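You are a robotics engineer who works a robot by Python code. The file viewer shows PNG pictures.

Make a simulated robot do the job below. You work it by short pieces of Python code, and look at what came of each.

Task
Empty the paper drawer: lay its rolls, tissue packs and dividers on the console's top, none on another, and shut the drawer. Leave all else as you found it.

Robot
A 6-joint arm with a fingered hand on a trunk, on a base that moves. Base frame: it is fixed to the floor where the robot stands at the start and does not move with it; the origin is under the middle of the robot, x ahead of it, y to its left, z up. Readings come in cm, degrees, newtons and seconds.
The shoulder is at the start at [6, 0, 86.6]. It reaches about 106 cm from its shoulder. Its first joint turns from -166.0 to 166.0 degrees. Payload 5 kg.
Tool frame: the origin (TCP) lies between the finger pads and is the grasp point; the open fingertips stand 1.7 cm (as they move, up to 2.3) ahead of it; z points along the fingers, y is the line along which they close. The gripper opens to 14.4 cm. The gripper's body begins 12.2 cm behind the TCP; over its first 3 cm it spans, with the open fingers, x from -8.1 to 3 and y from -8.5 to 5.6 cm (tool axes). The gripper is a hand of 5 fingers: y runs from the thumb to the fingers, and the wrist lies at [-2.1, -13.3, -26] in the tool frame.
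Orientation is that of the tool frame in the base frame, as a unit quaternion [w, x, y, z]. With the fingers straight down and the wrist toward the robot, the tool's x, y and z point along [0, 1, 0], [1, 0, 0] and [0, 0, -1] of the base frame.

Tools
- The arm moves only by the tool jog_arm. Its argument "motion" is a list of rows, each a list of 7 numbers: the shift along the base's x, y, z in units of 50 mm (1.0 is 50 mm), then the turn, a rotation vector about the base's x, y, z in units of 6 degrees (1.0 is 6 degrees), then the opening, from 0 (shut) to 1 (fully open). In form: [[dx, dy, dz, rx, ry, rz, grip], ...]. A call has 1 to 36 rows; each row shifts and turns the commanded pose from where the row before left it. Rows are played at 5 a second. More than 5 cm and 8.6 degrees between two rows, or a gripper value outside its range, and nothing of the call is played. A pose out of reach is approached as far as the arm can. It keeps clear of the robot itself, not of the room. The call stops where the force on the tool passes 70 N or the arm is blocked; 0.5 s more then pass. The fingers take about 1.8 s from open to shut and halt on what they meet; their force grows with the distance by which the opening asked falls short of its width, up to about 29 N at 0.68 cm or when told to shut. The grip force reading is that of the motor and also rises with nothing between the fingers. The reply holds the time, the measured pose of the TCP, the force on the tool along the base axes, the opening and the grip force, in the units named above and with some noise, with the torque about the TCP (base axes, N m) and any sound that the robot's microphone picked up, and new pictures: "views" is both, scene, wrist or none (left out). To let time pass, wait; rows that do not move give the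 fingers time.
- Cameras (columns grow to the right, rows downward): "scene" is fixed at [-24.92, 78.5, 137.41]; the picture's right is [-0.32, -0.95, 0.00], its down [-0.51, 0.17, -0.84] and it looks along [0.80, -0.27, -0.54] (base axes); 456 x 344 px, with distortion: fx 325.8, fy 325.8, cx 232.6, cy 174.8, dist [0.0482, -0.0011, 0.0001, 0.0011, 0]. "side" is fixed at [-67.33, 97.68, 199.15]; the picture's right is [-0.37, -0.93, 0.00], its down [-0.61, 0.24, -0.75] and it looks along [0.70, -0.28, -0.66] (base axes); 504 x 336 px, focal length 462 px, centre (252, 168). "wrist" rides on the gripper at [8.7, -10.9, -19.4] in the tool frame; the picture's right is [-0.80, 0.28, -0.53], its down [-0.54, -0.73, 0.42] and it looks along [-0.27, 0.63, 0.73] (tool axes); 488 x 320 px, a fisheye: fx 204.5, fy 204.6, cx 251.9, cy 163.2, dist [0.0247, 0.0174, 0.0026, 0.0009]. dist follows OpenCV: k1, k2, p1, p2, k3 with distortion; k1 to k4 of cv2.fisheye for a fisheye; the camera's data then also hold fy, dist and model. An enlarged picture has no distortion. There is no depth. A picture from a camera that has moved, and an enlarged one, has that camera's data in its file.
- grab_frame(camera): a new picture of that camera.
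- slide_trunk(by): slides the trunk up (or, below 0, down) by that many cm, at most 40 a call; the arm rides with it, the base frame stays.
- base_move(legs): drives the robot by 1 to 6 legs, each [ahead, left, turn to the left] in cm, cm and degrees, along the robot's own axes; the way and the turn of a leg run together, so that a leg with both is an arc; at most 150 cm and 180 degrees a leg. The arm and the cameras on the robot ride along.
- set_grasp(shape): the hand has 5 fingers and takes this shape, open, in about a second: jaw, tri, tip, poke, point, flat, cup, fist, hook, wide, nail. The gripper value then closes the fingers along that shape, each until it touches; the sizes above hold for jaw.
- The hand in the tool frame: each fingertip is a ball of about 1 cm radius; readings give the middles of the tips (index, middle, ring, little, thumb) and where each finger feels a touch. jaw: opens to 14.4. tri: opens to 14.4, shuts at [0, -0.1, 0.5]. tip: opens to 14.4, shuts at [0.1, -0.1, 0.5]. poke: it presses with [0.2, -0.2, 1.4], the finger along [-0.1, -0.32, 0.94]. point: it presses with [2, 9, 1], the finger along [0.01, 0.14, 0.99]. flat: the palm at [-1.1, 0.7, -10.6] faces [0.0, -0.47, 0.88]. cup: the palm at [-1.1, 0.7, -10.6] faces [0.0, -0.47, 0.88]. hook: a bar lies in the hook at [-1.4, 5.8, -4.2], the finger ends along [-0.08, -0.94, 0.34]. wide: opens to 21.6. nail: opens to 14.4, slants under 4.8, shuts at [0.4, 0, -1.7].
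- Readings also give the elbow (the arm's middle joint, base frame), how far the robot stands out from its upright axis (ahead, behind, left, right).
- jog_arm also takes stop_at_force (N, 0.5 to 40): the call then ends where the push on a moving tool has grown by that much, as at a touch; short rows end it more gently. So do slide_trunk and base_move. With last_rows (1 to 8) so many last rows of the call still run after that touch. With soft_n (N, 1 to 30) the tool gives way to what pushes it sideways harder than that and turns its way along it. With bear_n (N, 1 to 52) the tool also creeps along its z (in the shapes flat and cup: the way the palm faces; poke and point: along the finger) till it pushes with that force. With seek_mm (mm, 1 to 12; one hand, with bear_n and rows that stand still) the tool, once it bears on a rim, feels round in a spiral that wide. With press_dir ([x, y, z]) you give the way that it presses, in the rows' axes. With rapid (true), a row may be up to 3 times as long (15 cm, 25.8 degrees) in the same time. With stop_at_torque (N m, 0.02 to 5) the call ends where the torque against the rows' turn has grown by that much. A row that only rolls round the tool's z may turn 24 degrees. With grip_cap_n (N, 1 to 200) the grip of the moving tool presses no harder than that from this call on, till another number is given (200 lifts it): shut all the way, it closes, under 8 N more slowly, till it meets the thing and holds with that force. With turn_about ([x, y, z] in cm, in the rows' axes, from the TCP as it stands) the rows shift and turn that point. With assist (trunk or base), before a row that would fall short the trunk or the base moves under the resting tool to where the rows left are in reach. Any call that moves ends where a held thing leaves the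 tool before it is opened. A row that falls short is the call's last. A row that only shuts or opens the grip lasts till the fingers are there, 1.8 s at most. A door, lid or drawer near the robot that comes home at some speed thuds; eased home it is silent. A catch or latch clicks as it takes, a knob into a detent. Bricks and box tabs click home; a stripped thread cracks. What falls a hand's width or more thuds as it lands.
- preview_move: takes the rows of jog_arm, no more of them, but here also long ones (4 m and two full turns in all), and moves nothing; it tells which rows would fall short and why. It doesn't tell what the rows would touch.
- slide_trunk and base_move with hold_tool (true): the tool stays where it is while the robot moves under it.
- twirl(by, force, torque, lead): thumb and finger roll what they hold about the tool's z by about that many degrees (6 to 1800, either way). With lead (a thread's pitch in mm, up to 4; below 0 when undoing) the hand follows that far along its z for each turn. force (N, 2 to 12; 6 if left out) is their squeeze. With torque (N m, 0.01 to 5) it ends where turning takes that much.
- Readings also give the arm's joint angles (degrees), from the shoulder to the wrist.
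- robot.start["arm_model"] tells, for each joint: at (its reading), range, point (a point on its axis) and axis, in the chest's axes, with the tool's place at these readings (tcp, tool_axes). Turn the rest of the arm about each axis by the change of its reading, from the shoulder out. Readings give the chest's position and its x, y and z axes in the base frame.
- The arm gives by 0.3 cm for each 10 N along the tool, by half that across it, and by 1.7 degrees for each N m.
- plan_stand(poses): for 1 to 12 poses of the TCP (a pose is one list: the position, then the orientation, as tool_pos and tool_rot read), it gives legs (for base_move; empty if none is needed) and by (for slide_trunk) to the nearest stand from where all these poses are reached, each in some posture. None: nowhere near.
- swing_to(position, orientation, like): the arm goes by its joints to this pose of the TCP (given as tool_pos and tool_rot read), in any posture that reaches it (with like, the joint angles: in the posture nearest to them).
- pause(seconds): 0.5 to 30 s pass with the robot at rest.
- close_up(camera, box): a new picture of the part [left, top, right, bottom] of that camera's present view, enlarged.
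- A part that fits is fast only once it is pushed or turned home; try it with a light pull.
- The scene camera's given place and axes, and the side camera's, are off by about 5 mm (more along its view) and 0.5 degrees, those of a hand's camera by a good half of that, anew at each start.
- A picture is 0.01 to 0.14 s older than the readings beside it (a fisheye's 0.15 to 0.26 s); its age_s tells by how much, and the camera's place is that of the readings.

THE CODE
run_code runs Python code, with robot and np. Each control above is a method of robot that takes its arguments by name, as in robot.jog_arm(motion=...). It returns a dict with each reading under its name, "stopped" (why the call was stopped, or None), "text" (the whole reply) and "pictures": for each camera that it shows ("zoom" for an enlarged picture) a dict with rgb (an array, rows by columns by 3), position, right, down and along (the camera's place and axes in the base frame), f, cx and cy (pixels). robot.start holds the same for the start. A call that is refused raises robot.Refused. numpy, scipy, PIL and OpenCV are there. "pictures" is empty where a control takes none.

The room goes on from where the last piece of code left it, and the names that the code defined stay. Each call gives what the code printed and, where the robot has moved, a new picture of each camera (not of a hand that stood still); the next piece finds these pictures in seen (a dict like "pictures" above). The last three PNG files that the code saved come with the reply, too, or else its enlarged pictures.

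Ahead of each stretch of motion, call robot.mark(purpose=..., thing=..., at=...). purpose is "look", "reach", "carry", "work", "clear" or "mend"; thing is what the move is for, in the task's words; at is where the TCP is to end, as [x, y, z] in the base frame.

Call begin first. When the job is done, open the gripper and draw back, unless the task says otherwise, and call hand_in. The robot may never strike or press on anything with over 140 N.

Request:
begin()

```text
The code runs in /workdir/runs/start0.
clock: 0.0
tool_pos: [53.85, 0.29, 91.91]
tool_rot: [0.001, 0.707, 0.707, 0.0]
force: [0.2, 0.0, -0.5]
torque: [0.02, 0.0, 0.0]
gripper_width: 14.36
grasp_force: 0.0
shape: jaw
fingertips: [[0.98, 8.04, 0.59], [-1.64, 8.2, 0.62], [-3.87, 8.33, 0.0], [-6.16, 7.97, -2.57], [-0.01, -8.24, 0.24]]
joint angles: [3.1, -16.9, 0.0, 117.5, -10.2, 49.5, -17.5]
elbow: [-0.57, 0.39, 121.33]
trunk travel left (down, up): [-27.5, 31.5]
robot x, y, heading: [0.03, 0.18, 0.2]
stands out: [64.6, 31.9, 31.9, 31.9]
chest position: [0.04, 0.11, 86.58]
chest axes: [[1.0, 0.0, -0.0004], [0.0, 1.0, -0.0004], [0.0004, 0.0004, 1.0]]
at 0 s; pictures: scene, wrist, side
```

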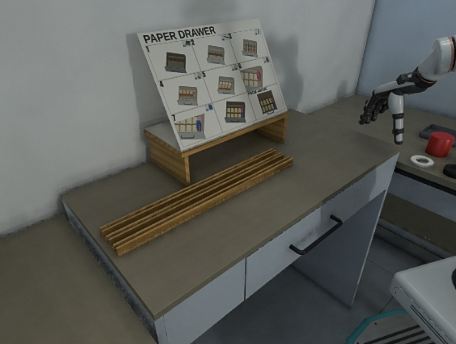

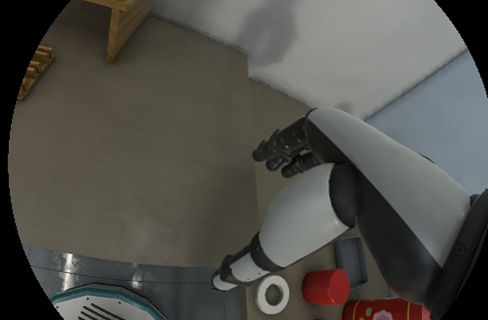

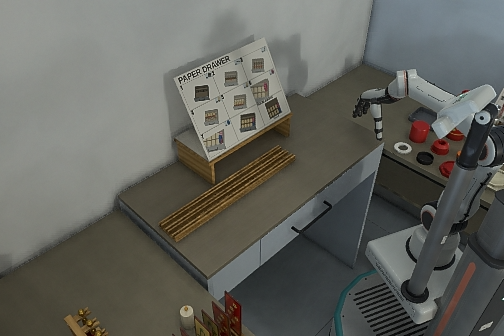

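```python
from PIL import Image
print(robot.start.keys())
for k,v in robot.start.items():
    if k not in('pictures','text'): print(k,v)
for c,p in robot.start['pictures'].items():
    print(c,{k:v for k,v in p.items() if k!='rgb'})
r=robot.close_up(camera='scene',box=[130,10,300,160])
print(r['text'])
print(r['pictures']['zoom']['rgb'].shape)
Image.fromarray(r['pictures']['zoom']['rgb']).save('card.png')
r=robot.close_up(camera='scene',box=[220,130,420,320])
Image.fromarray(r['pictures']['zoom']['rgb']).save('drawer.png')
```

```text
dict_keys(['stopped', 'text', 'clock', 'tool_pos', 'tool_rot', 'force', 'torque', 'gripper_width', 'grasp_force', 'shape', 'fingertips', 'joint angles', 'elbow', 'trunk travel left (down, up)', 'robot x, y, heading', 'stands out', 'chest position', 'chest axes', 'pictures', 'arm_model'])
stopped None
clock 0.0
tool_pos [53.85, 0.29, 91.91]
tool_rot [0.001, 0.707, 0.707, 0.0]
force [0.2, 0.0, -0.5]
torque [0.02, 0.0, 0.0]
gripper_width 14.36
grasp_force 0.0
shape jaw
fingertips [[0.98, 8.04, 0.59], [-1.64, 8.2, 0.62], [-3.87, 8.33, 0.0], [-6.16, 7.97, -2.57], [-0.01, -8.24, 0.24]]
joint angles [3.1, -16.9, 0.0, 117.5, -10.2, 49.5, -17.5]
elbow [-0.57, 0.39, 121.33]
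trunk travel left (down, up) [-27.5, 31.5]
robot x, y, heading [0.03, 0.18, 0.2]
stands out [64.6, 31.9, 31.9, 31.9]
chest position [0.04, 0.11, 86.58]
chest axes [[1.0, 0.0, -0.0004], [0.0, 1.0, -0.0004], [0.0004, 0.0004, 1.0]]
arm_model {'at': [3.14, -16.87, 0.0, 117.47, -10.24, 49.45, -17.48], 'range': [[-164.0, 164.0], [-84.0, 118.0], [0.0, 0.0], [2.0, 147.0], [-164.0, 164.0], [-164.0, 164.0], [-172.0, 172.0]], 'point': [[5.97, -0.03, -17.14], [5.97, -0.03, 0.03], [2.89, 0.13, 10.18], [-0.56, 0.31, 35.01], [13.05, -0.44, 36.45], [40.43, -1.94, 31.33], [44.64, -1.94, 25.74]], 'axis': [[0.0004, 0.0004, -1.0], [0.0548, 0.9985, 0.0004], [0.0, 0.0, 0.0], [0.0548, 0.9985, 0.0004], [0.9815, -0.0538, -0.1835], [0.5094, 0.8256, -0.2428], [0.6022, -0.0005, -0.7984]], 'slides': [False, False, False, False, False, False, False], 'tcp': [53.77, 0.18, 5.31], 'tool_axes': [[0.0007, 1.0, -0.0001], [1.0, -0.0007, 0.0004], [0.0004, -0.0001, -1.0]]}
scene {'position': array([-24.92,  78.5 , 137.41]), 'right': array([-0.3166, -0.9486,  0.    ]), 'down': array([-0.5106,  0.1704, -0.8428]), 'along': array([ 0.7994, -0.2668, -0.5383]), 'f': 325.8, 'cx': 232.6, 'cy': 174.8, 'fy': 325.8, 'dist': array([ 0.0482, -0.0011,  0.0001,  0.0011,  0.    ]), 'model': 'radial', 'age_s': 0.107}
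wrist {'position': array([ 42.89,   8.85, 111.03]), 'right': array([ 0.2841, -0.7952,  0.5356]), 'down': array([-0.7253, -0.5437, -0.4223]), 'along': array([ 0.6271, -0.2685, -0.7312]), 'f': 204.5, 'cx': 251.9, 'cy': 163.2, 'fy': 204.6, 'dist': array([0.0247, 0.0174, 0.0026, 0.0009]), 'model': 'fisheye', 'age_s': 0.207}
side {'position': array([-67.33,  97.68, 199.15]), 'right': array([-0.3689, -0.9295,  0.    ]), 'down': array([-0.6142,  0.2438, -0.7505]), 'along': array([ 0.6976, -0.2769, -0.6608]), 'f': 461.6, 'cx': 252.0, 'cy': 168.0, 'age_s': 0.105}
2.34 times; it has an f, cx and cy of its own
(347, 456, 3)
at 0 s; pictures: card.png, drawer.png
```

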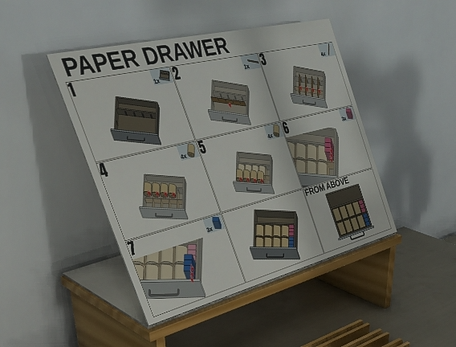

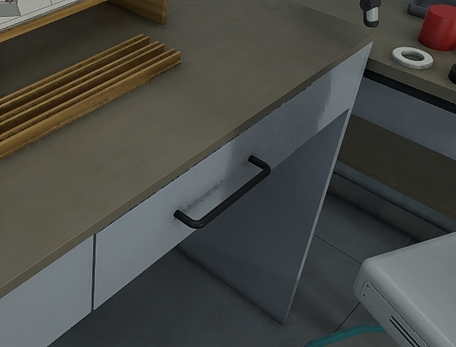

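```python
def zoom(cam,box,name,scale=2):
    r=robot.close_up(camera=cam,box=box)
    p=r['pictures']['zoom']
    im=Image.fromarray(p['rgb'])
    if scale!=1: im=im.resize((im.width*scale,im.height*scale),Image.LANCZOS)
    im.save(name)
    return p
zoom('scene',[145,35,225,95],'a.png')
zoom('scene',[200,25,280,85],'b.png')
zoom('scene',[165,85,245,145],'c.png')
```

```text
at 0 s; pictures: a.png, b.png, c.png
```

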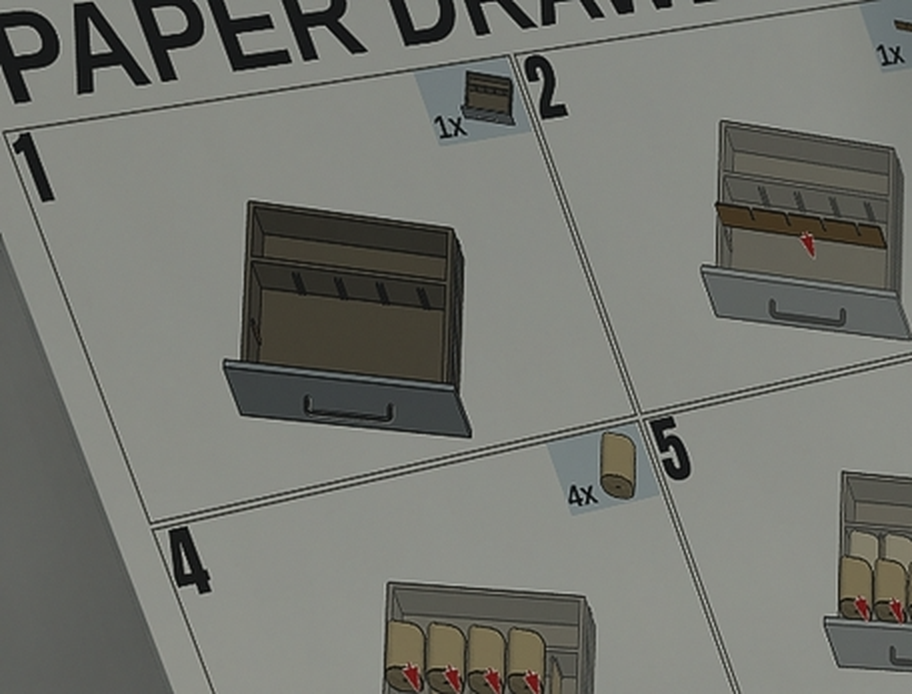

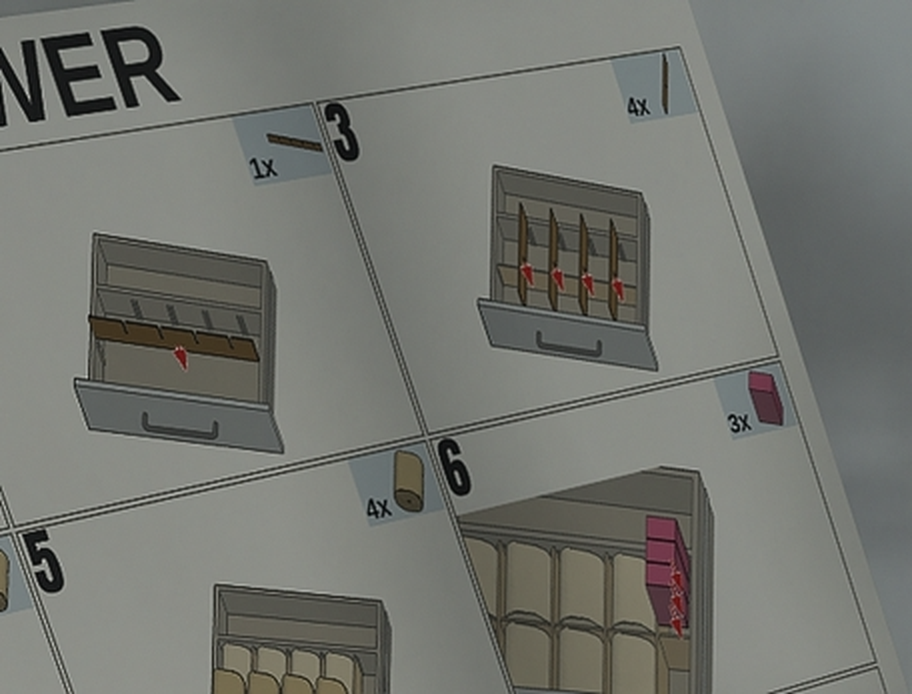

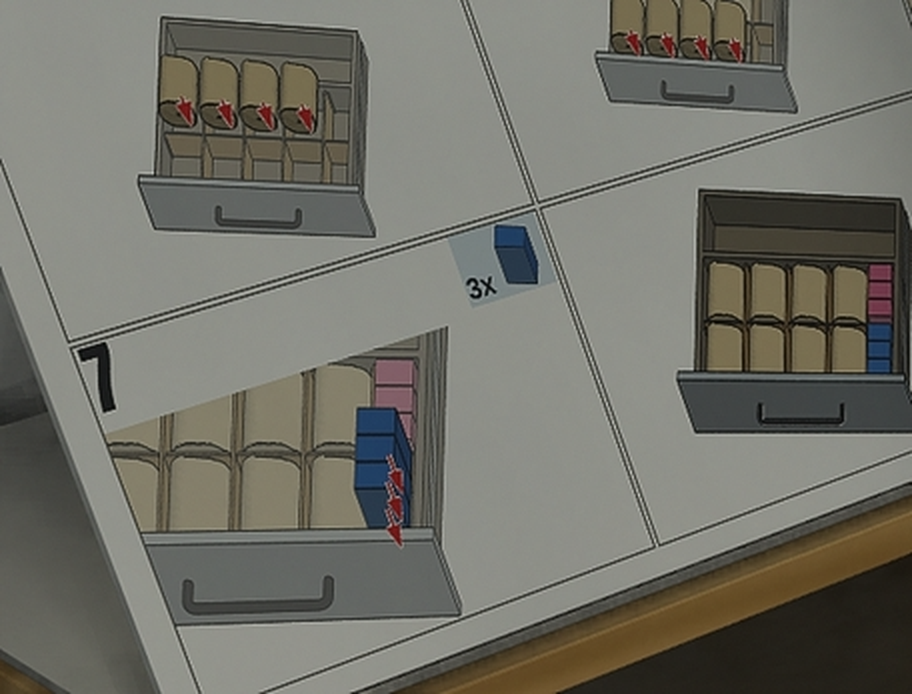

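```python
zoom('scene',[215,65,291,122],'a.png')
zoom('side',[100,100,400,300],'b.png')
zoom('side',[304,60,504,336],'c.png')
```

```text
at 0 s; pictures: a.png, b.png, c.png
```

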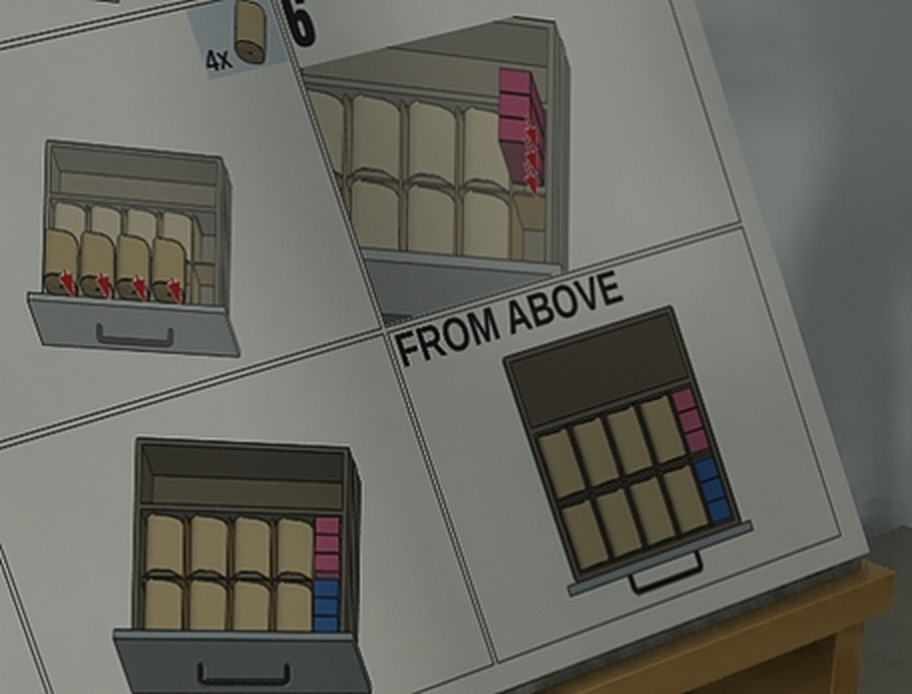

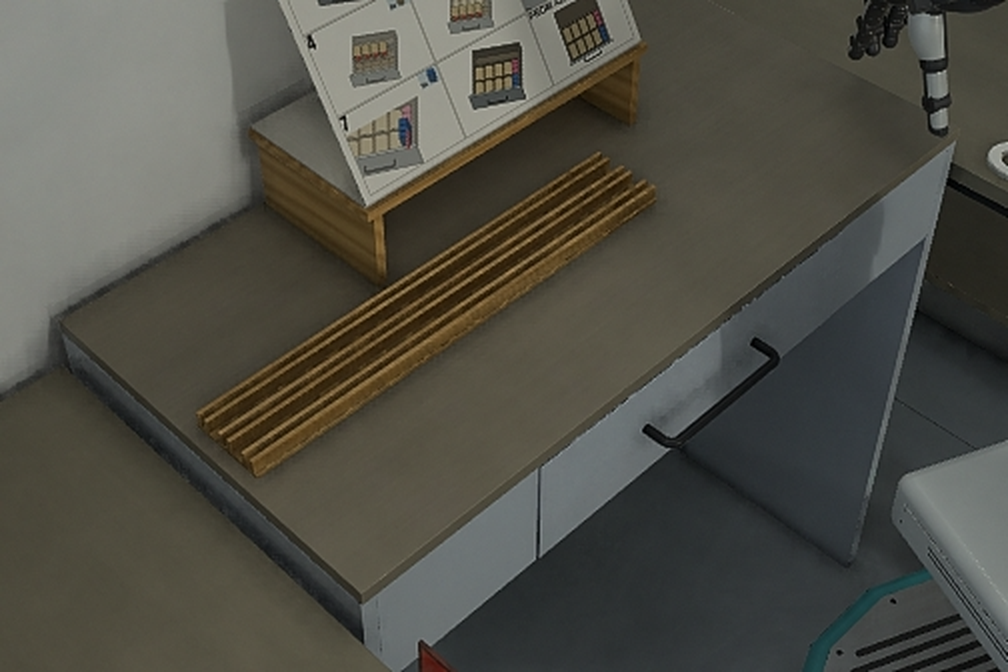

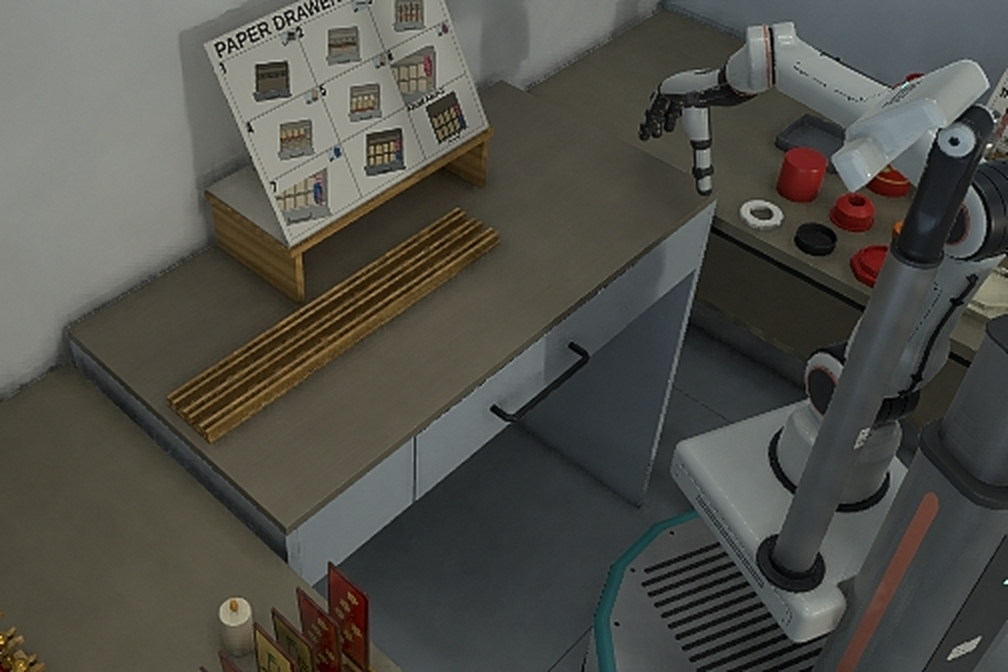

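```python
import cv2
from scipy.spatial.transform import Rotation as Rot
def ray(p,u,v):
    f=p['f']; fy=p.get('fy',f)
    K=np.array([[f,0,p['cx']],[0,fy,p['cy']],[0,0,1.]])
    pt=np.array([[[u,v]]],float)
    m=p.get('model')
    if m=='fisheye':
        xd=(u-p['cx'])/f; yd=(v-p['cy'])/fy
        rd=np.hypot(xd,yd); k=p['dist']; th=rd
        for _ in range(30):
            g=th*(1+k[0]*th**2+k[1]*th**4+k[2]*th**6+k[3]*th**8)-rd
            dg=1+3*k[0]*th**2+5*k[1]*th**4+7*k[2]*th**6+9*k[3]*th**8
            th-=g/dg
        s=np.sin(th)/rd if rd>1e-9 else 1
        d=np.array([xd*s,yd*s,np.cos(th)])
    elif m=='radial':
        x,y=cv2.undistortPoints(pt,K,np.array(p['dist'],float))[0,0]; d=np.array([x,y,1])
    else:
        d=np.array([(u-p['cx'])/f,(v-p['cy'])/fy,1])
    w=d[0]*np.array(p['right'])+d[1]*np.array(p['down'])+d[2]*np.array(p['along'])
    return np.array(p['position'],float),w/np.linalg.norm(w)
def proj(p,X):
    X=np.array(X,float)-np.array(p['position'])
    c=np.array([X@p['right'],X@p['down'],X@p['along']])
    f=p['f']; fy=p.get('fy',f); m=p.get('model')
    if m=='fisheye':
        r=np.hypot(c[0],c[1]); th=np.arctan2(r,c[2]); k=p['dist']
        rd=th*(1+k[0]*th**2+k[1]*th**4+k[2]*th**6+k[3]*th**8)
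        x,y=c[0]/r*rd,c[1]/r*rd
    else:
        x,y=c[0]/c[2],c[1]/c[2]
        if m=='radial':
            k1,k2,p1,p2,k3=p['dist']; r2=x*x+y*y; q=1+k1*r2+k2*r2*r2+k3*r2**3
            x,y=x*q+2*p1*x*y+p2*(r2+2*x*x), y*q+p1*(r2+2*y*y)+2*p2*x*y
    return np.array([f*x+p['cx'],fy*y+p['cy']])
def onz(p,u,v,z):
    o,d=ray(p,u,v); return o+d*(z-o[2])/d[2]
def onplane(p,u,v,P,n):
    o,d=ray(p,u,v); n=np.array(n,float); return o+d*((np.array(P)-o)@n)/(d@n)
def tri(obs):
    A=np.zeros((3,3));b=np.zeros(3); rs=[]
    for p,u,v in obs:
        o,d=ray(p,u,v); M=np.eye(3)-np.outer(d,d); A+=M;b+=M@o; rs.append((o,M))
    X=np.linalg.solve(A,b)
    return X,[round(float(np.linalg.norm(M@(X-o))),2) for o,M in rs]
np.set_printoptions(precision=2,suppress=True,linewidth=160)
def scaled(p,s):
    q=dict(p); q['f']=p['f']*s; q['fy']=p.get('fy',p['f'])*s; q['cx']=(p['cx']+.5)*s-.5; q['cy']=(p['cy']+.5)*s-.5
    q['rgb']=np.array(Image.fromarray(p['rgb']).resize((p['rgb'].shape[1]*s,p['rgb'].shape[0]*s),Image.LANCZOS))
    return q
def zoom(cam,box,name,scale=2,gain=1.0):
    r=robot.close_up(camera=cam,box=box)
    p=scaled(r['pictures']['zoom'],scale)
    Image.fromarray(np.clip(p['rgb']*gain,0,255).astype(np.uint8)).save(name)
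    return p
S0=robot.start['pictures']
zs=zoom('scene',[228,140,418,300],'a.png',gain=1.5)
zd=zoom('side',[240,130,400,260],'b.png',gain=1.5)
w0=scaled(S0['wrist'],2); Image.fromarray(np.clip(w0['rgb']*1.5,0,255).astype(np.uint8)).save('c.png')
print({k:v for k,v in zs.items() if k!='rgb'})
```

```text
{'position': array([-24.92,  78.5 , 137.41]), 'right': array([-0.32, -0.95,  0.  ]), 'down': array([-0.51,  0.17, -0.84]), 'along': array([ 0.8 , -0.27, -0.54]), 'f': 1420.4, 'cx': 69.1, 'cy': 152.1, 'age_s': 0.107, 'fy': 1420.4}
at 0 s; pictures: a.png, b.png, c.png
```

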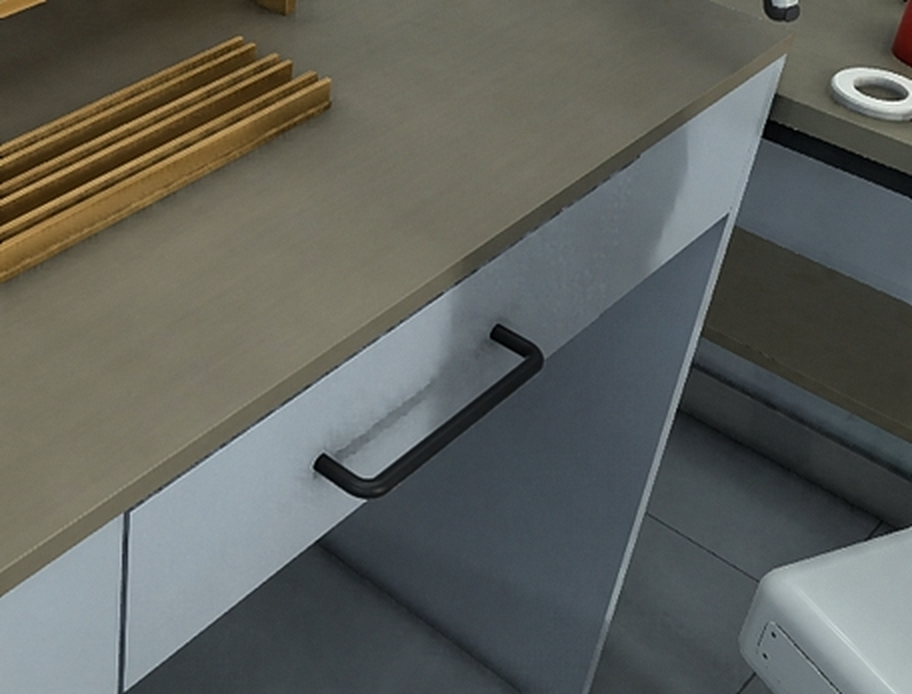

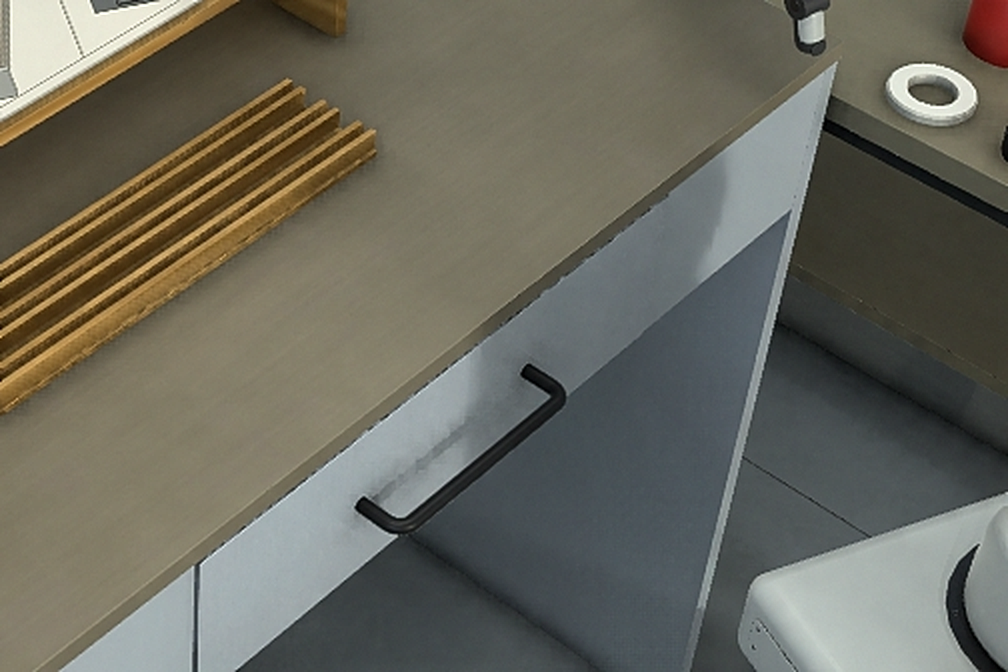

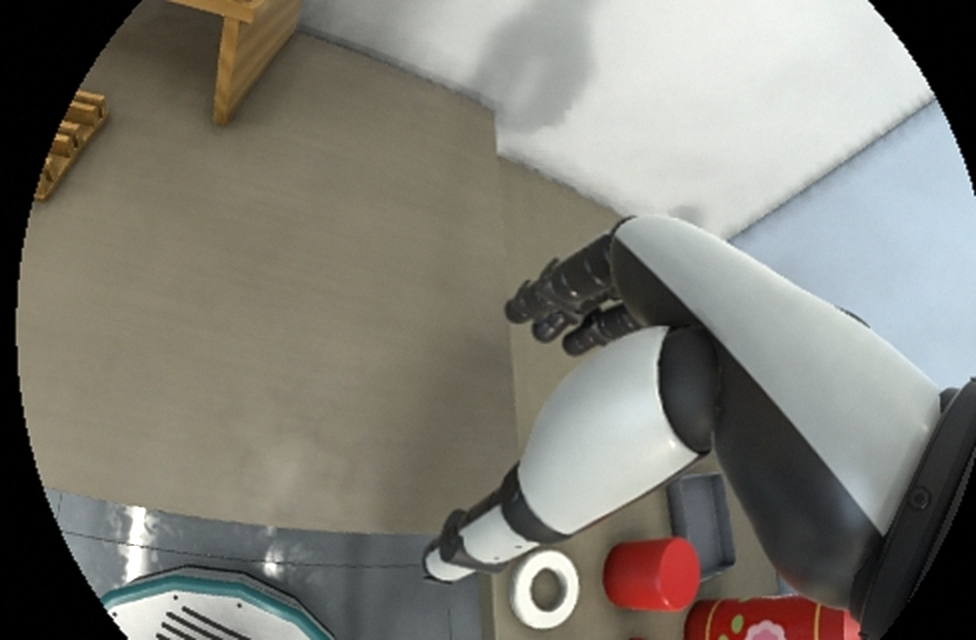

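```python
zs2=zoom('scene',[240,105,320,175],'a.png',gain=1.5)
zd2=zoom('side',[255,110,335,170],'b.png',gain=1.5)
zw2=zoom('wrist',[10,0,160,110],'c.png',gain=1.5)
print(tri([(zs,322,463),(zd,363,505)]), tri([(zs,498,332),(zd,528,372)]))
print(tri([(zs,125,512),(zd,197,565)]), tri([(zs,786,55),(zd,836,62)]))
```

```text
(array([27.12, 45.28, 77.43]), [0.35, 0.35]) (array([34.49, 28.67, 77.03]), [0.36, 0.36])
(array([15.67, 62.18, 91.01]), [0.21, 0.21]) (array([50.36, -6.48, 83.43]), [0.34, 0.34])
at 0 s; pictures: a.png, b.png, c.png
```

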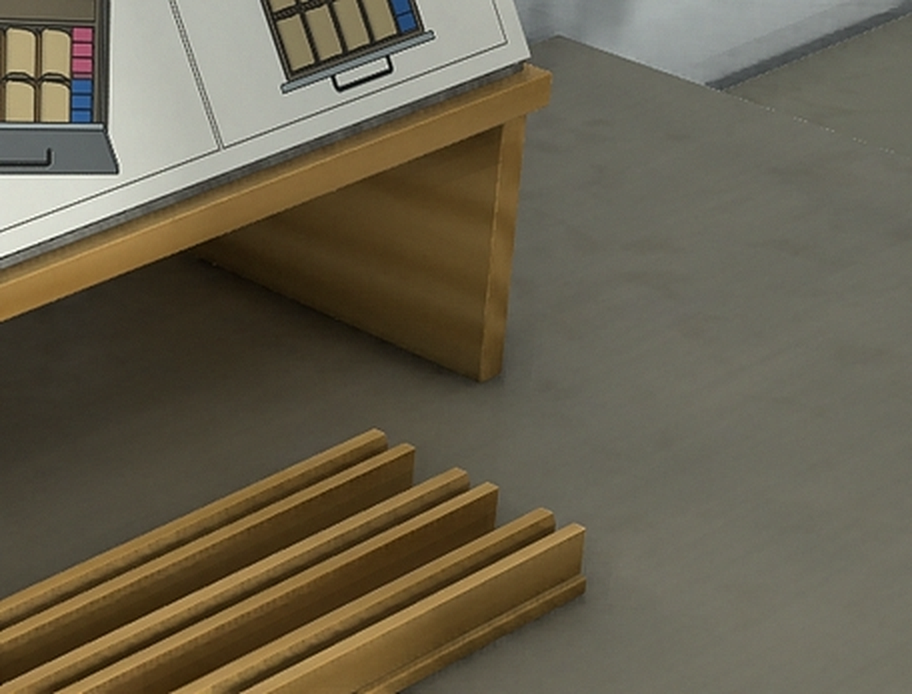

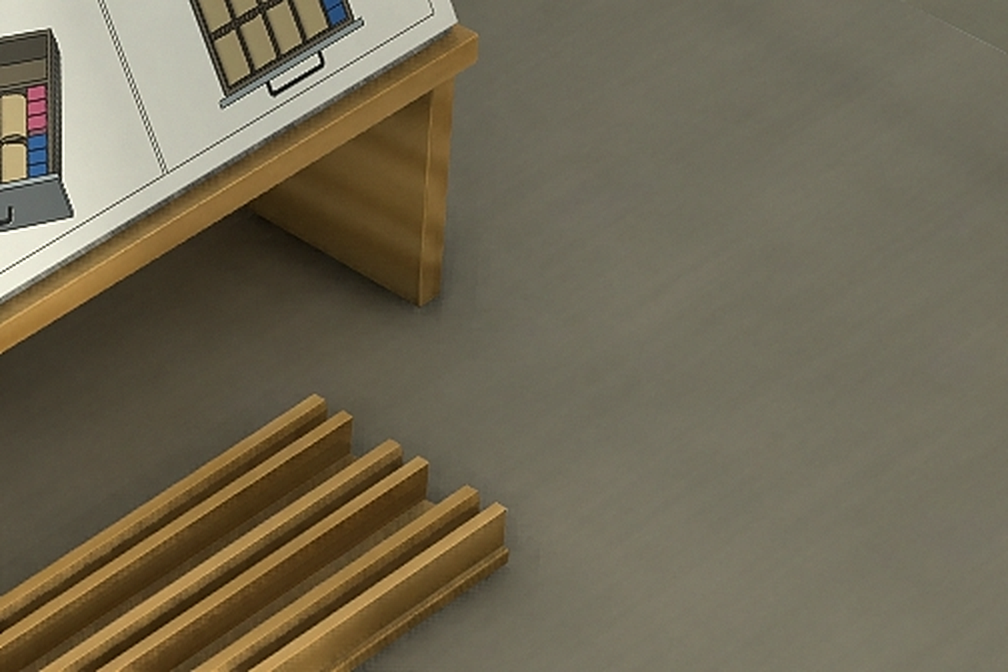

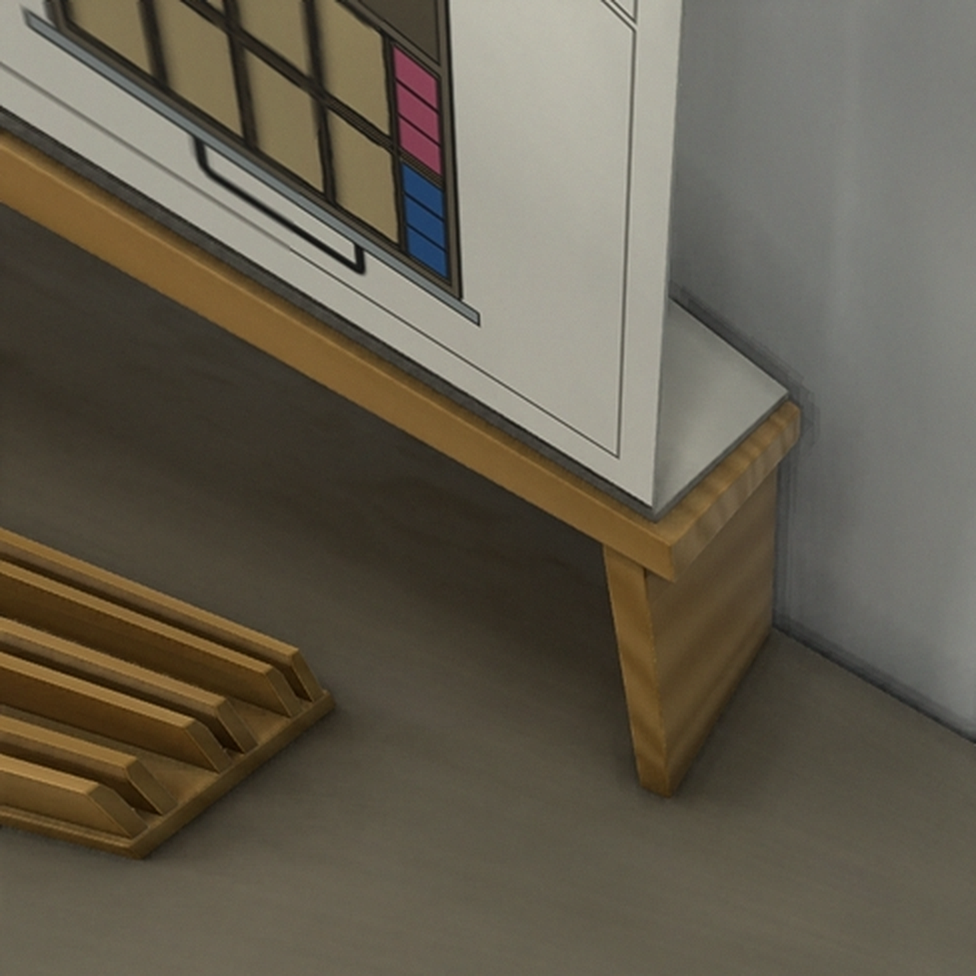

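```python
pts={'legR':[(501,374),(438,297),(669,796)],'legL':[(480,381),(421,305),(641,783)],'rack':[(585,591),(508,561),(143,858)],'stand':[(551,73),(478,35),(672,547)],'racktop':[(585,528),(506,509),(89,793)]}
for k,v in pts.items():
    o=[(p,*uv) for p,uv in zip((zs2,zd2,zw2),v)]
    print(k,tri(o),tri([o[0],o[2]]),tri([o[1],o[2]]),tri(o[:2]))
zs3=zoom('scene',[40,150,300,344],'a.png',gain=1.5)
zd3=zoom('side',[100,150,300,320],'b.png',gain=1.5)
zw3=zoom('wrist',[140,30,340,300],'c.png',gain=1.5)
```

```text
legR (array([65.14, 29.33, 85.9 ]), [0.27, 0.43, 0.19]) (array([65.41, 29.44, 85.92]), [0.02, 0.02]) (array([64.98, 29.2 , 85.94]), [0.3, 0.3]) (array([63.65, 30.08, 86.84]), [0.29, 0.29])
legL (array([64.69, 30.29, 86.05]), [0.31, 0.43, 0.17]) (array([64.98, 30.46, 86.01]), [0.03, 0.03]) (array([64.48, 30.11, 86.16]), [0.27, 0.27]) (array([63.67, 30.79, 86.67]), [0.35, 0.35])
rack (array([50.56, 33.53, 86.06]), [0.36, 0.31, 0.06]) (array([50.69, 33.66, 86.06]), [0.2, 0.2]) (array([50.42, 33.38, 86.04]), [0.11, 0.11]) (array([49.77, 34.01, 86.74]), [0.32, 0.32])
stand (array([65.36, 28.36, 96.88]), [0.29, 0.43, 0.25]) (array([65.7 , 28.52, 96.89]), [0.06, 0.06]) (array([65.12, 28.17, 96.98]), [0.29, 0.29]) (array([64.43, 28.84, 97.29]), [0.32, 0.32])
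racktop (array([50.81, 33.64, 88.19]), [0.36, 0.31, 0.06]) (array([50.94, 33.78, 88.18]), [0.19, 0.19]) (array([50.67, 33.47, 88.17]), [0.11, 0.11]) (array([50.04, 34.1 , 88.82]), [0.32, 0.32])
at 0 s; pictures: a.png, b.png, c.png
```

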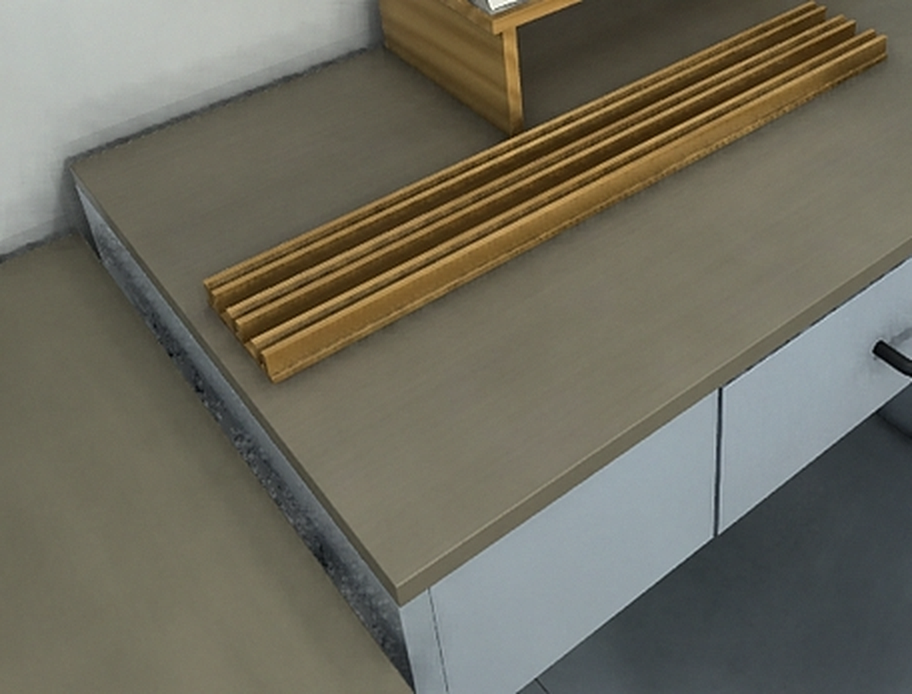

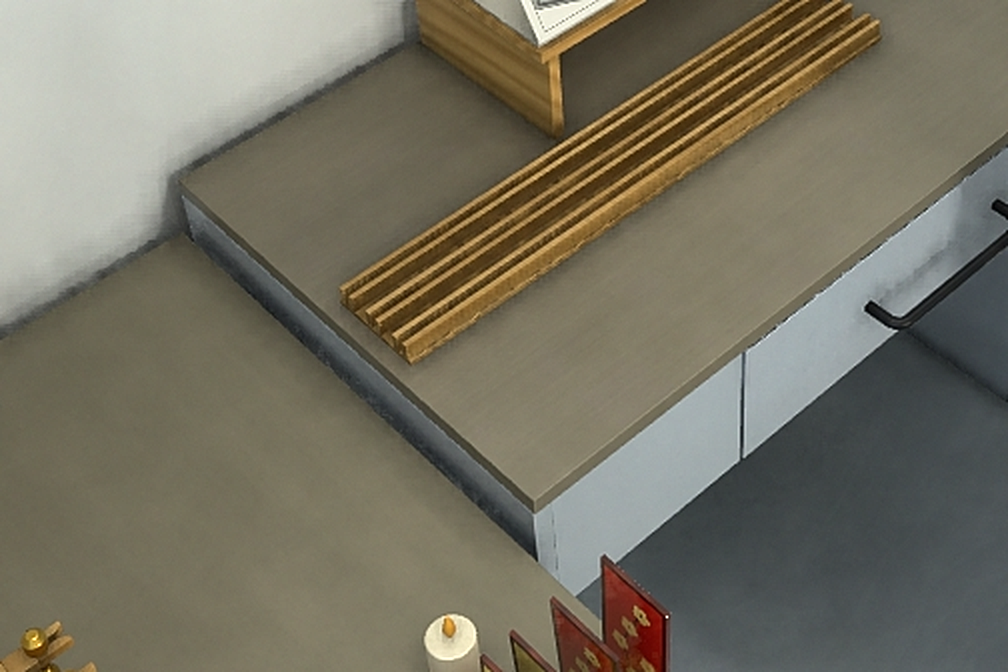

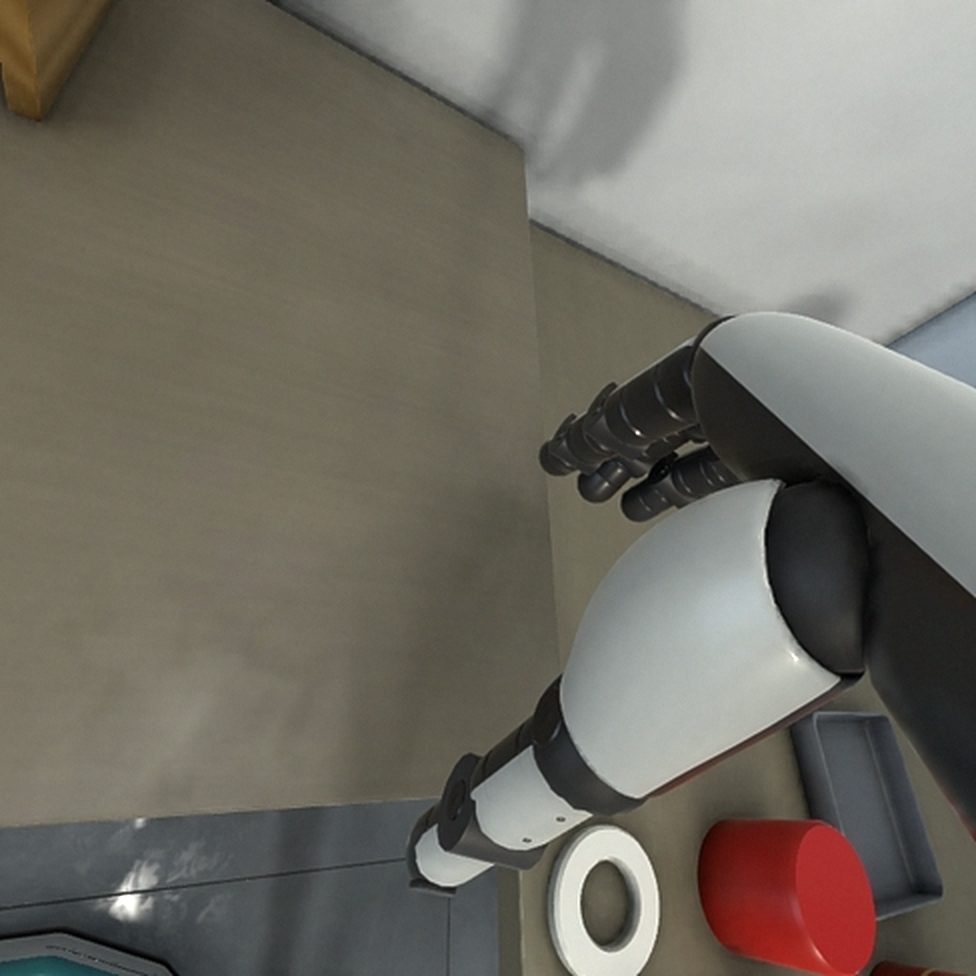

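```python
ZT=86.0
print('FL',onz(zs3,398,587,ZT),onz(zd3,535,500,ZT))
print('BL',onz(zs3,72,163,ZT),onz(zd3,179,183,ZT))
print('FR',onz(zs,791,36,ZT),onz(zd,839,46,ZT))
print('BR',onz(zs2,560,36,ZT),onz(zw3,524,151,ZT))
print('front edge wrist',onz(zw3,0,827,ZT),onz(zw3,435,799,ZT))
print('right edge wrist',onz(zw3,558,670,ZT),onz(zw3,535,300,ZT))
print('rack FL',onz(zs3,274,382,ZT),onz(zd3,413,364,ZT), 'BL',onz(zs3,210,305,ZT),onz(zd3,343,305,ZT),'BR',onz(zw2,335,706,ZT))
print('stand FL',onz(zs3,512,136,ZT),onz(zd3,555,138,ZT),'BL',onz(zs3,385,46,ZT),onz(zd3,421,42,ZT),'BR',onz(zw2,773,628,ZT))
```

```text
FL [12.78 80.34 86.  ] [12.27 80.04 86.  ]
BL [56.79 99.24 86.  ] [55.58 99.05 86.  ]
FR [49.58 -5.05 86.  ] [48.96 -5.56 86.  ]
BR [93.56 12.87 86.  ] [94.44 11.95 86.  ]
front edge wrist [41.57 11.33 86.  ] [46.95 -1.24 86.  ]
right edge wrist [54.52 -5.14 86.  ] [78.33  4.93 86.  ]
rack FL [28.88 85.63 86.  ] [28.18 85.15 86.  ] BL [37.08 89.27 86.  ] [36.33 88.9  86.  ] BR [59.12 37.28 86.  ]
stand FL [49.8  66.92 86.  ] [48.87 66.6  86.  ] BL [67.18 74.72 86.  ] [66.31 74.37 86.  ] BR [83.63 37.14 86.  ]
at 0 s; pictures: none, as the robot has not moved
```

```python
TH=np.radians(23.2)
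RC=np.array([[np.cos(TH),-np.sin(TH),0],[np.sin(TH),np.cos(TH),0],[0,0,1]])
def C(X): return RC.T@np.array(X,float)
def B(X): return RC@np.array(X,float)
UA,UB,UZ=RC[:,0],RC[:,1],RC[:,2]
def cz(p,u,v,z): return C(onz(p,u,v,z))
def ca(p,u,v,a): return C(onplane(p,u,v,B([a,0,0]),UA))
def cb(p,u,v,b): return C(onplane(p,u,v,B([0,b,0]),UB))
for n,X in dict(FL=[12.78,80.34,86],BL=[56.79,99.24,86],FR=[49.58,-5.05,86],BR=[93.56,12.87,86],e1=[41.57,11.33,86],e2=[46.95,-1.24,86],r1=[54.52,-5.14,86],r2=[78.33,4.93,86],rackFL=[28.88,85.63,86],rackBL=[37.08,89.27,86],rackBR=[59.12,37.28,86],rackFR=[50.6,33.6,86],standFL=[49.8,66.92,86],standFR=[65.3,29.4,86]).items(): print(n,C(X))
for a in (43.4,):
    print('handle L',ca(zs,322,463,a),ca(zd,363,505,a-.5))
    print('handle R',ca(zs,498,332,a),ca(zd,528,372,a-.5))
    print('gap top',ca(zs,127,512,a),ca(zd,197,565,a-.5),'gap bot',ca(zs,123,692,a),ca(zd3,742,460,a-.5))
    print('right bottom',ca(zs,727,214,a),ca(zd,790,210,a-.5))
zh=ca(zs,322,463,43.4)[2]
print('bar',cz(zs,372,489,zh),cz(zs,535,358,zh),cz(zs,450,425,zh),cz(zd,480,468,zh))
zoom('scene',[280,200,356,262],'a.png',gain=1.5)
zoom('scene',[320,140,410,230],'b.png',gain=1.5)
zoom('side',[0,0,504,336],'c.png',gain=1.5)
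print(robot.start['arm_model'])
```

```text
FL [43.4  68.81 86.  ]
BL [91.29 68.84 86.  ]
FR [ 43.58 -24.17  86.  ]
BR [ 91.06 -25.03  86.  ]
e1 [42.67 -5.96 86.  ]
e2 [ 42.66 -19.64  86.  ]
r1 [ 48.09 -26.2   86.  ]
r2 [ 73.94 -26.33  86.  ]
rackFL [60.28 67.33 86.  ]
rackBL [69.25 67.44 86.  ]
rackBR [69.03 10.98 86.  ]
rackFR [59.74 10.95 86.  ]
standFL [72.14 41.89 86.  ]
standFR [71.6  1.3 86. ]
handle L [43.4  30.57 77.  ] [42.9  30.24 76.47]
handle R [43.4  12.67 77.04] [42.9  12.34 76.45]
gap top [43.4  46.64 84.28] [42.9  46.48 83.9 ] gap bot [43.4  46.51 70.13] [42.9  46.45 69.64]
right bottom [ 43.4  -21.6   70.54] [ 42.9  -22.84  69.95]
bar [40.14 30.03 77.  ] [40.34 13.06 77.  ] [40.3  22.28 77.  ] [39.17 22.39 77.  ]
{'at': [3.14, -16.87, 0.0, 117.47, -10.24, 49.45, -17.48], 'range': [[-164.0, 164.0], [-84.0, 118.0], [0.0, 0.0], [2.0, 147.0], [-164.0, 164.0], [-164.0, 164.0], [-172.0, 172.0]], 'point': [[5.97, -0.03, -17.14], [5.97, -0.03, 0.03], [2.89, 0.13, 10.18], [-0.56, 0.31, 35.01], [13.05, -0.44, 36.45], [40.43, -1.94, 31.33], [44.64, -1.94, 25.74]], 'axis': [[0.0004, 0.0004, -1.0], [0.0548, 0.9985, 0.0004], [0.0, 0.0, 0.0], [0.0548, 0.9985, 0.0004], [0.9815, -0.0538, -0.1835], [0.5094, 0.8256, -0.2428], [0.6022, -0.0005, -0.7984]], 'slides': [False, False, False, False, False, False, False], 'tcp': [53.77, 0.18, 5.31], 'tool_axes': [[0.0007, 1.0, -0.0001], [1.0, -0.0007, 0.0004], [0.0004, -0.0001, -1.0]]}
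at 0 s; pictures: a.png, b.png, c.png
```

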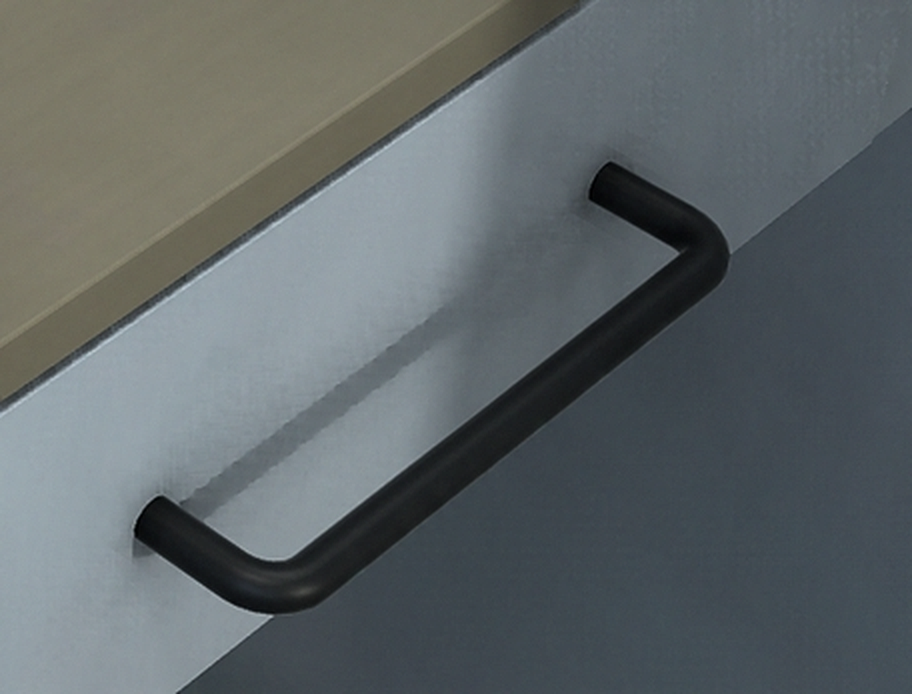

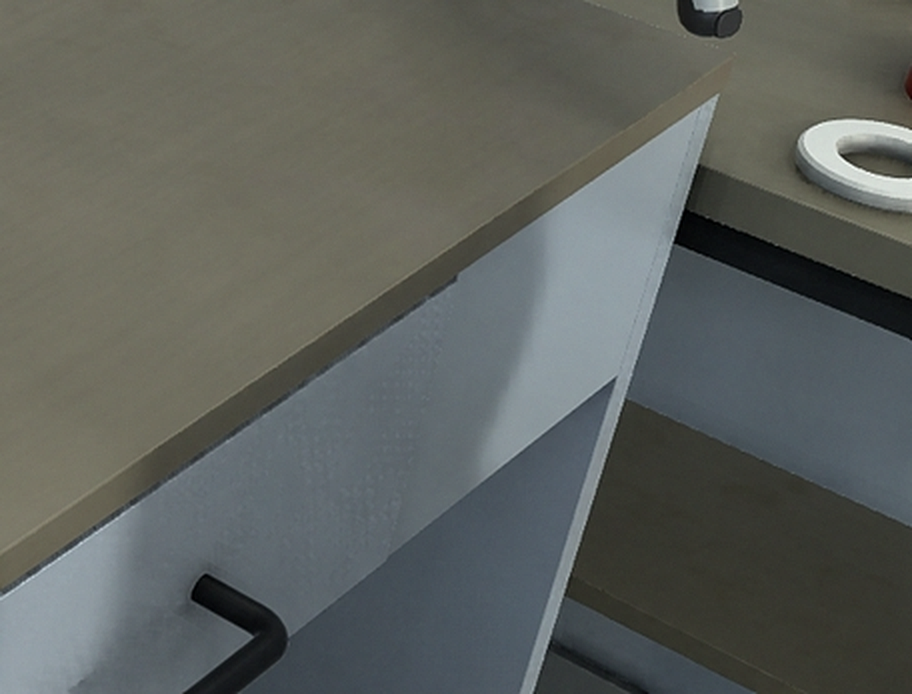

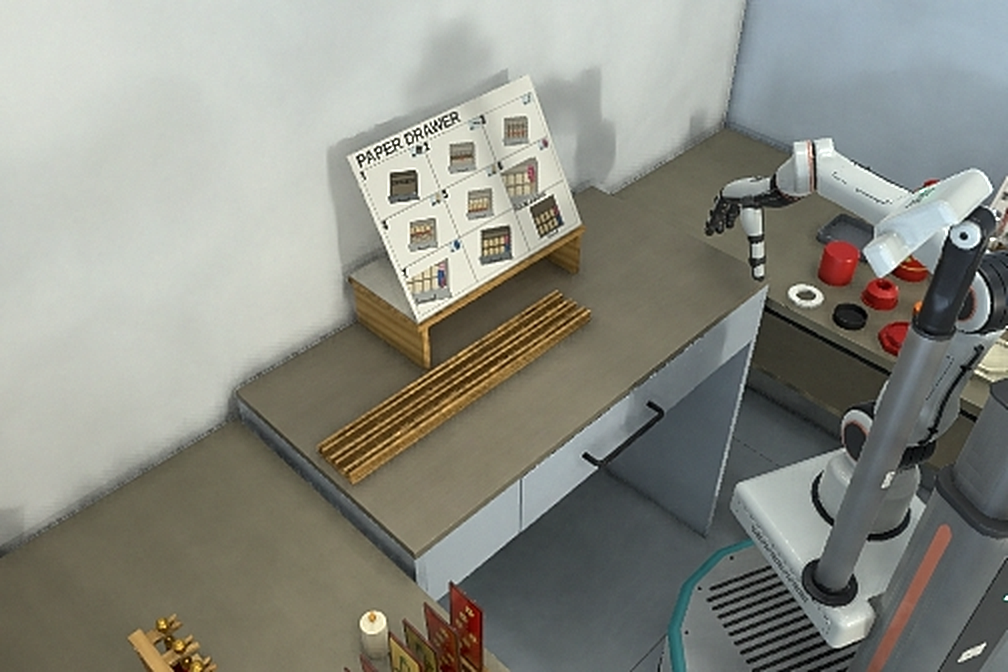

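```python
AM=robot.start['arm_model']
JI=[0,1,3,4,5,6]
P0=np.array(AM['point'])[JI]; AX=np.array(AM['axis'])[JI]; AX=AX/np.linalg.norm(AX,axis=1)[:,None]
Q0=np.array(AM['at'])[JI]; RNG=np.array(AM['range'])[JI]
T0=np.array(AM['tcp']); R0=np.array(AM['tool_axes']).T
def fk(q,all=False):
    R=np.eye(3); t=np.zeros(3); pts=[]
    for i in range(6):
        pts.append(R@P0[i]+t)
        Ri=Rot.from_rotvec(AX[i]*np.radians(q[i]-Q0[i])).as_matrix()
        t=R@(P0[i]-Ri@P0[i])+t; R=R@Ri
    if all: return R@T0+t,R@R0,pts
    return R@T0+t,R@R0
from scipy.optimize import least_squares
def ik(p,R,q0):
    def f(q):
        a,b=fk(q); return np.r_[a-p,Rot.from_matrix(b@R.T).as_rotvec()*30]
    s=least_squares(f,np.clip(q0,RNG[:,0]+.01,RNG[:,1]-.01),bounds=(RNG[:,0],RNG[:,1]))
    return s.x,np.linalg.norm(s.fun)
def Rz(d): return Rot.from_euler('z',d,degrees=True).as_matrix()
def Ry(d): return Rot.from_euler('y',d,degrees=True).as_matrix()
def Rx(d): return Rot.from_euler('x',d,degrees=True).as_matrix()
RD=np.array([[0,1,0],[1,0,0],[0,0,-1.]]).T
print(fk(Q0))
zp=zoom('scene',[336,230,456,344],'a.png',gain=1.5)
zq=zoom('side',[324,190,504,336],'b.png',gain=1.5)
zr=zoom('side',[364,70,504,230],'c.png',gain=1.5)
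```

```text
(array([53.77,  0.18,  5.31]), array([[ 0.,  1.,  0.],
       [ 1., -0., -0.],
       [-0.,  0., -1.]]))
at 0 s; pictures: a.png, b.png, c.png
```

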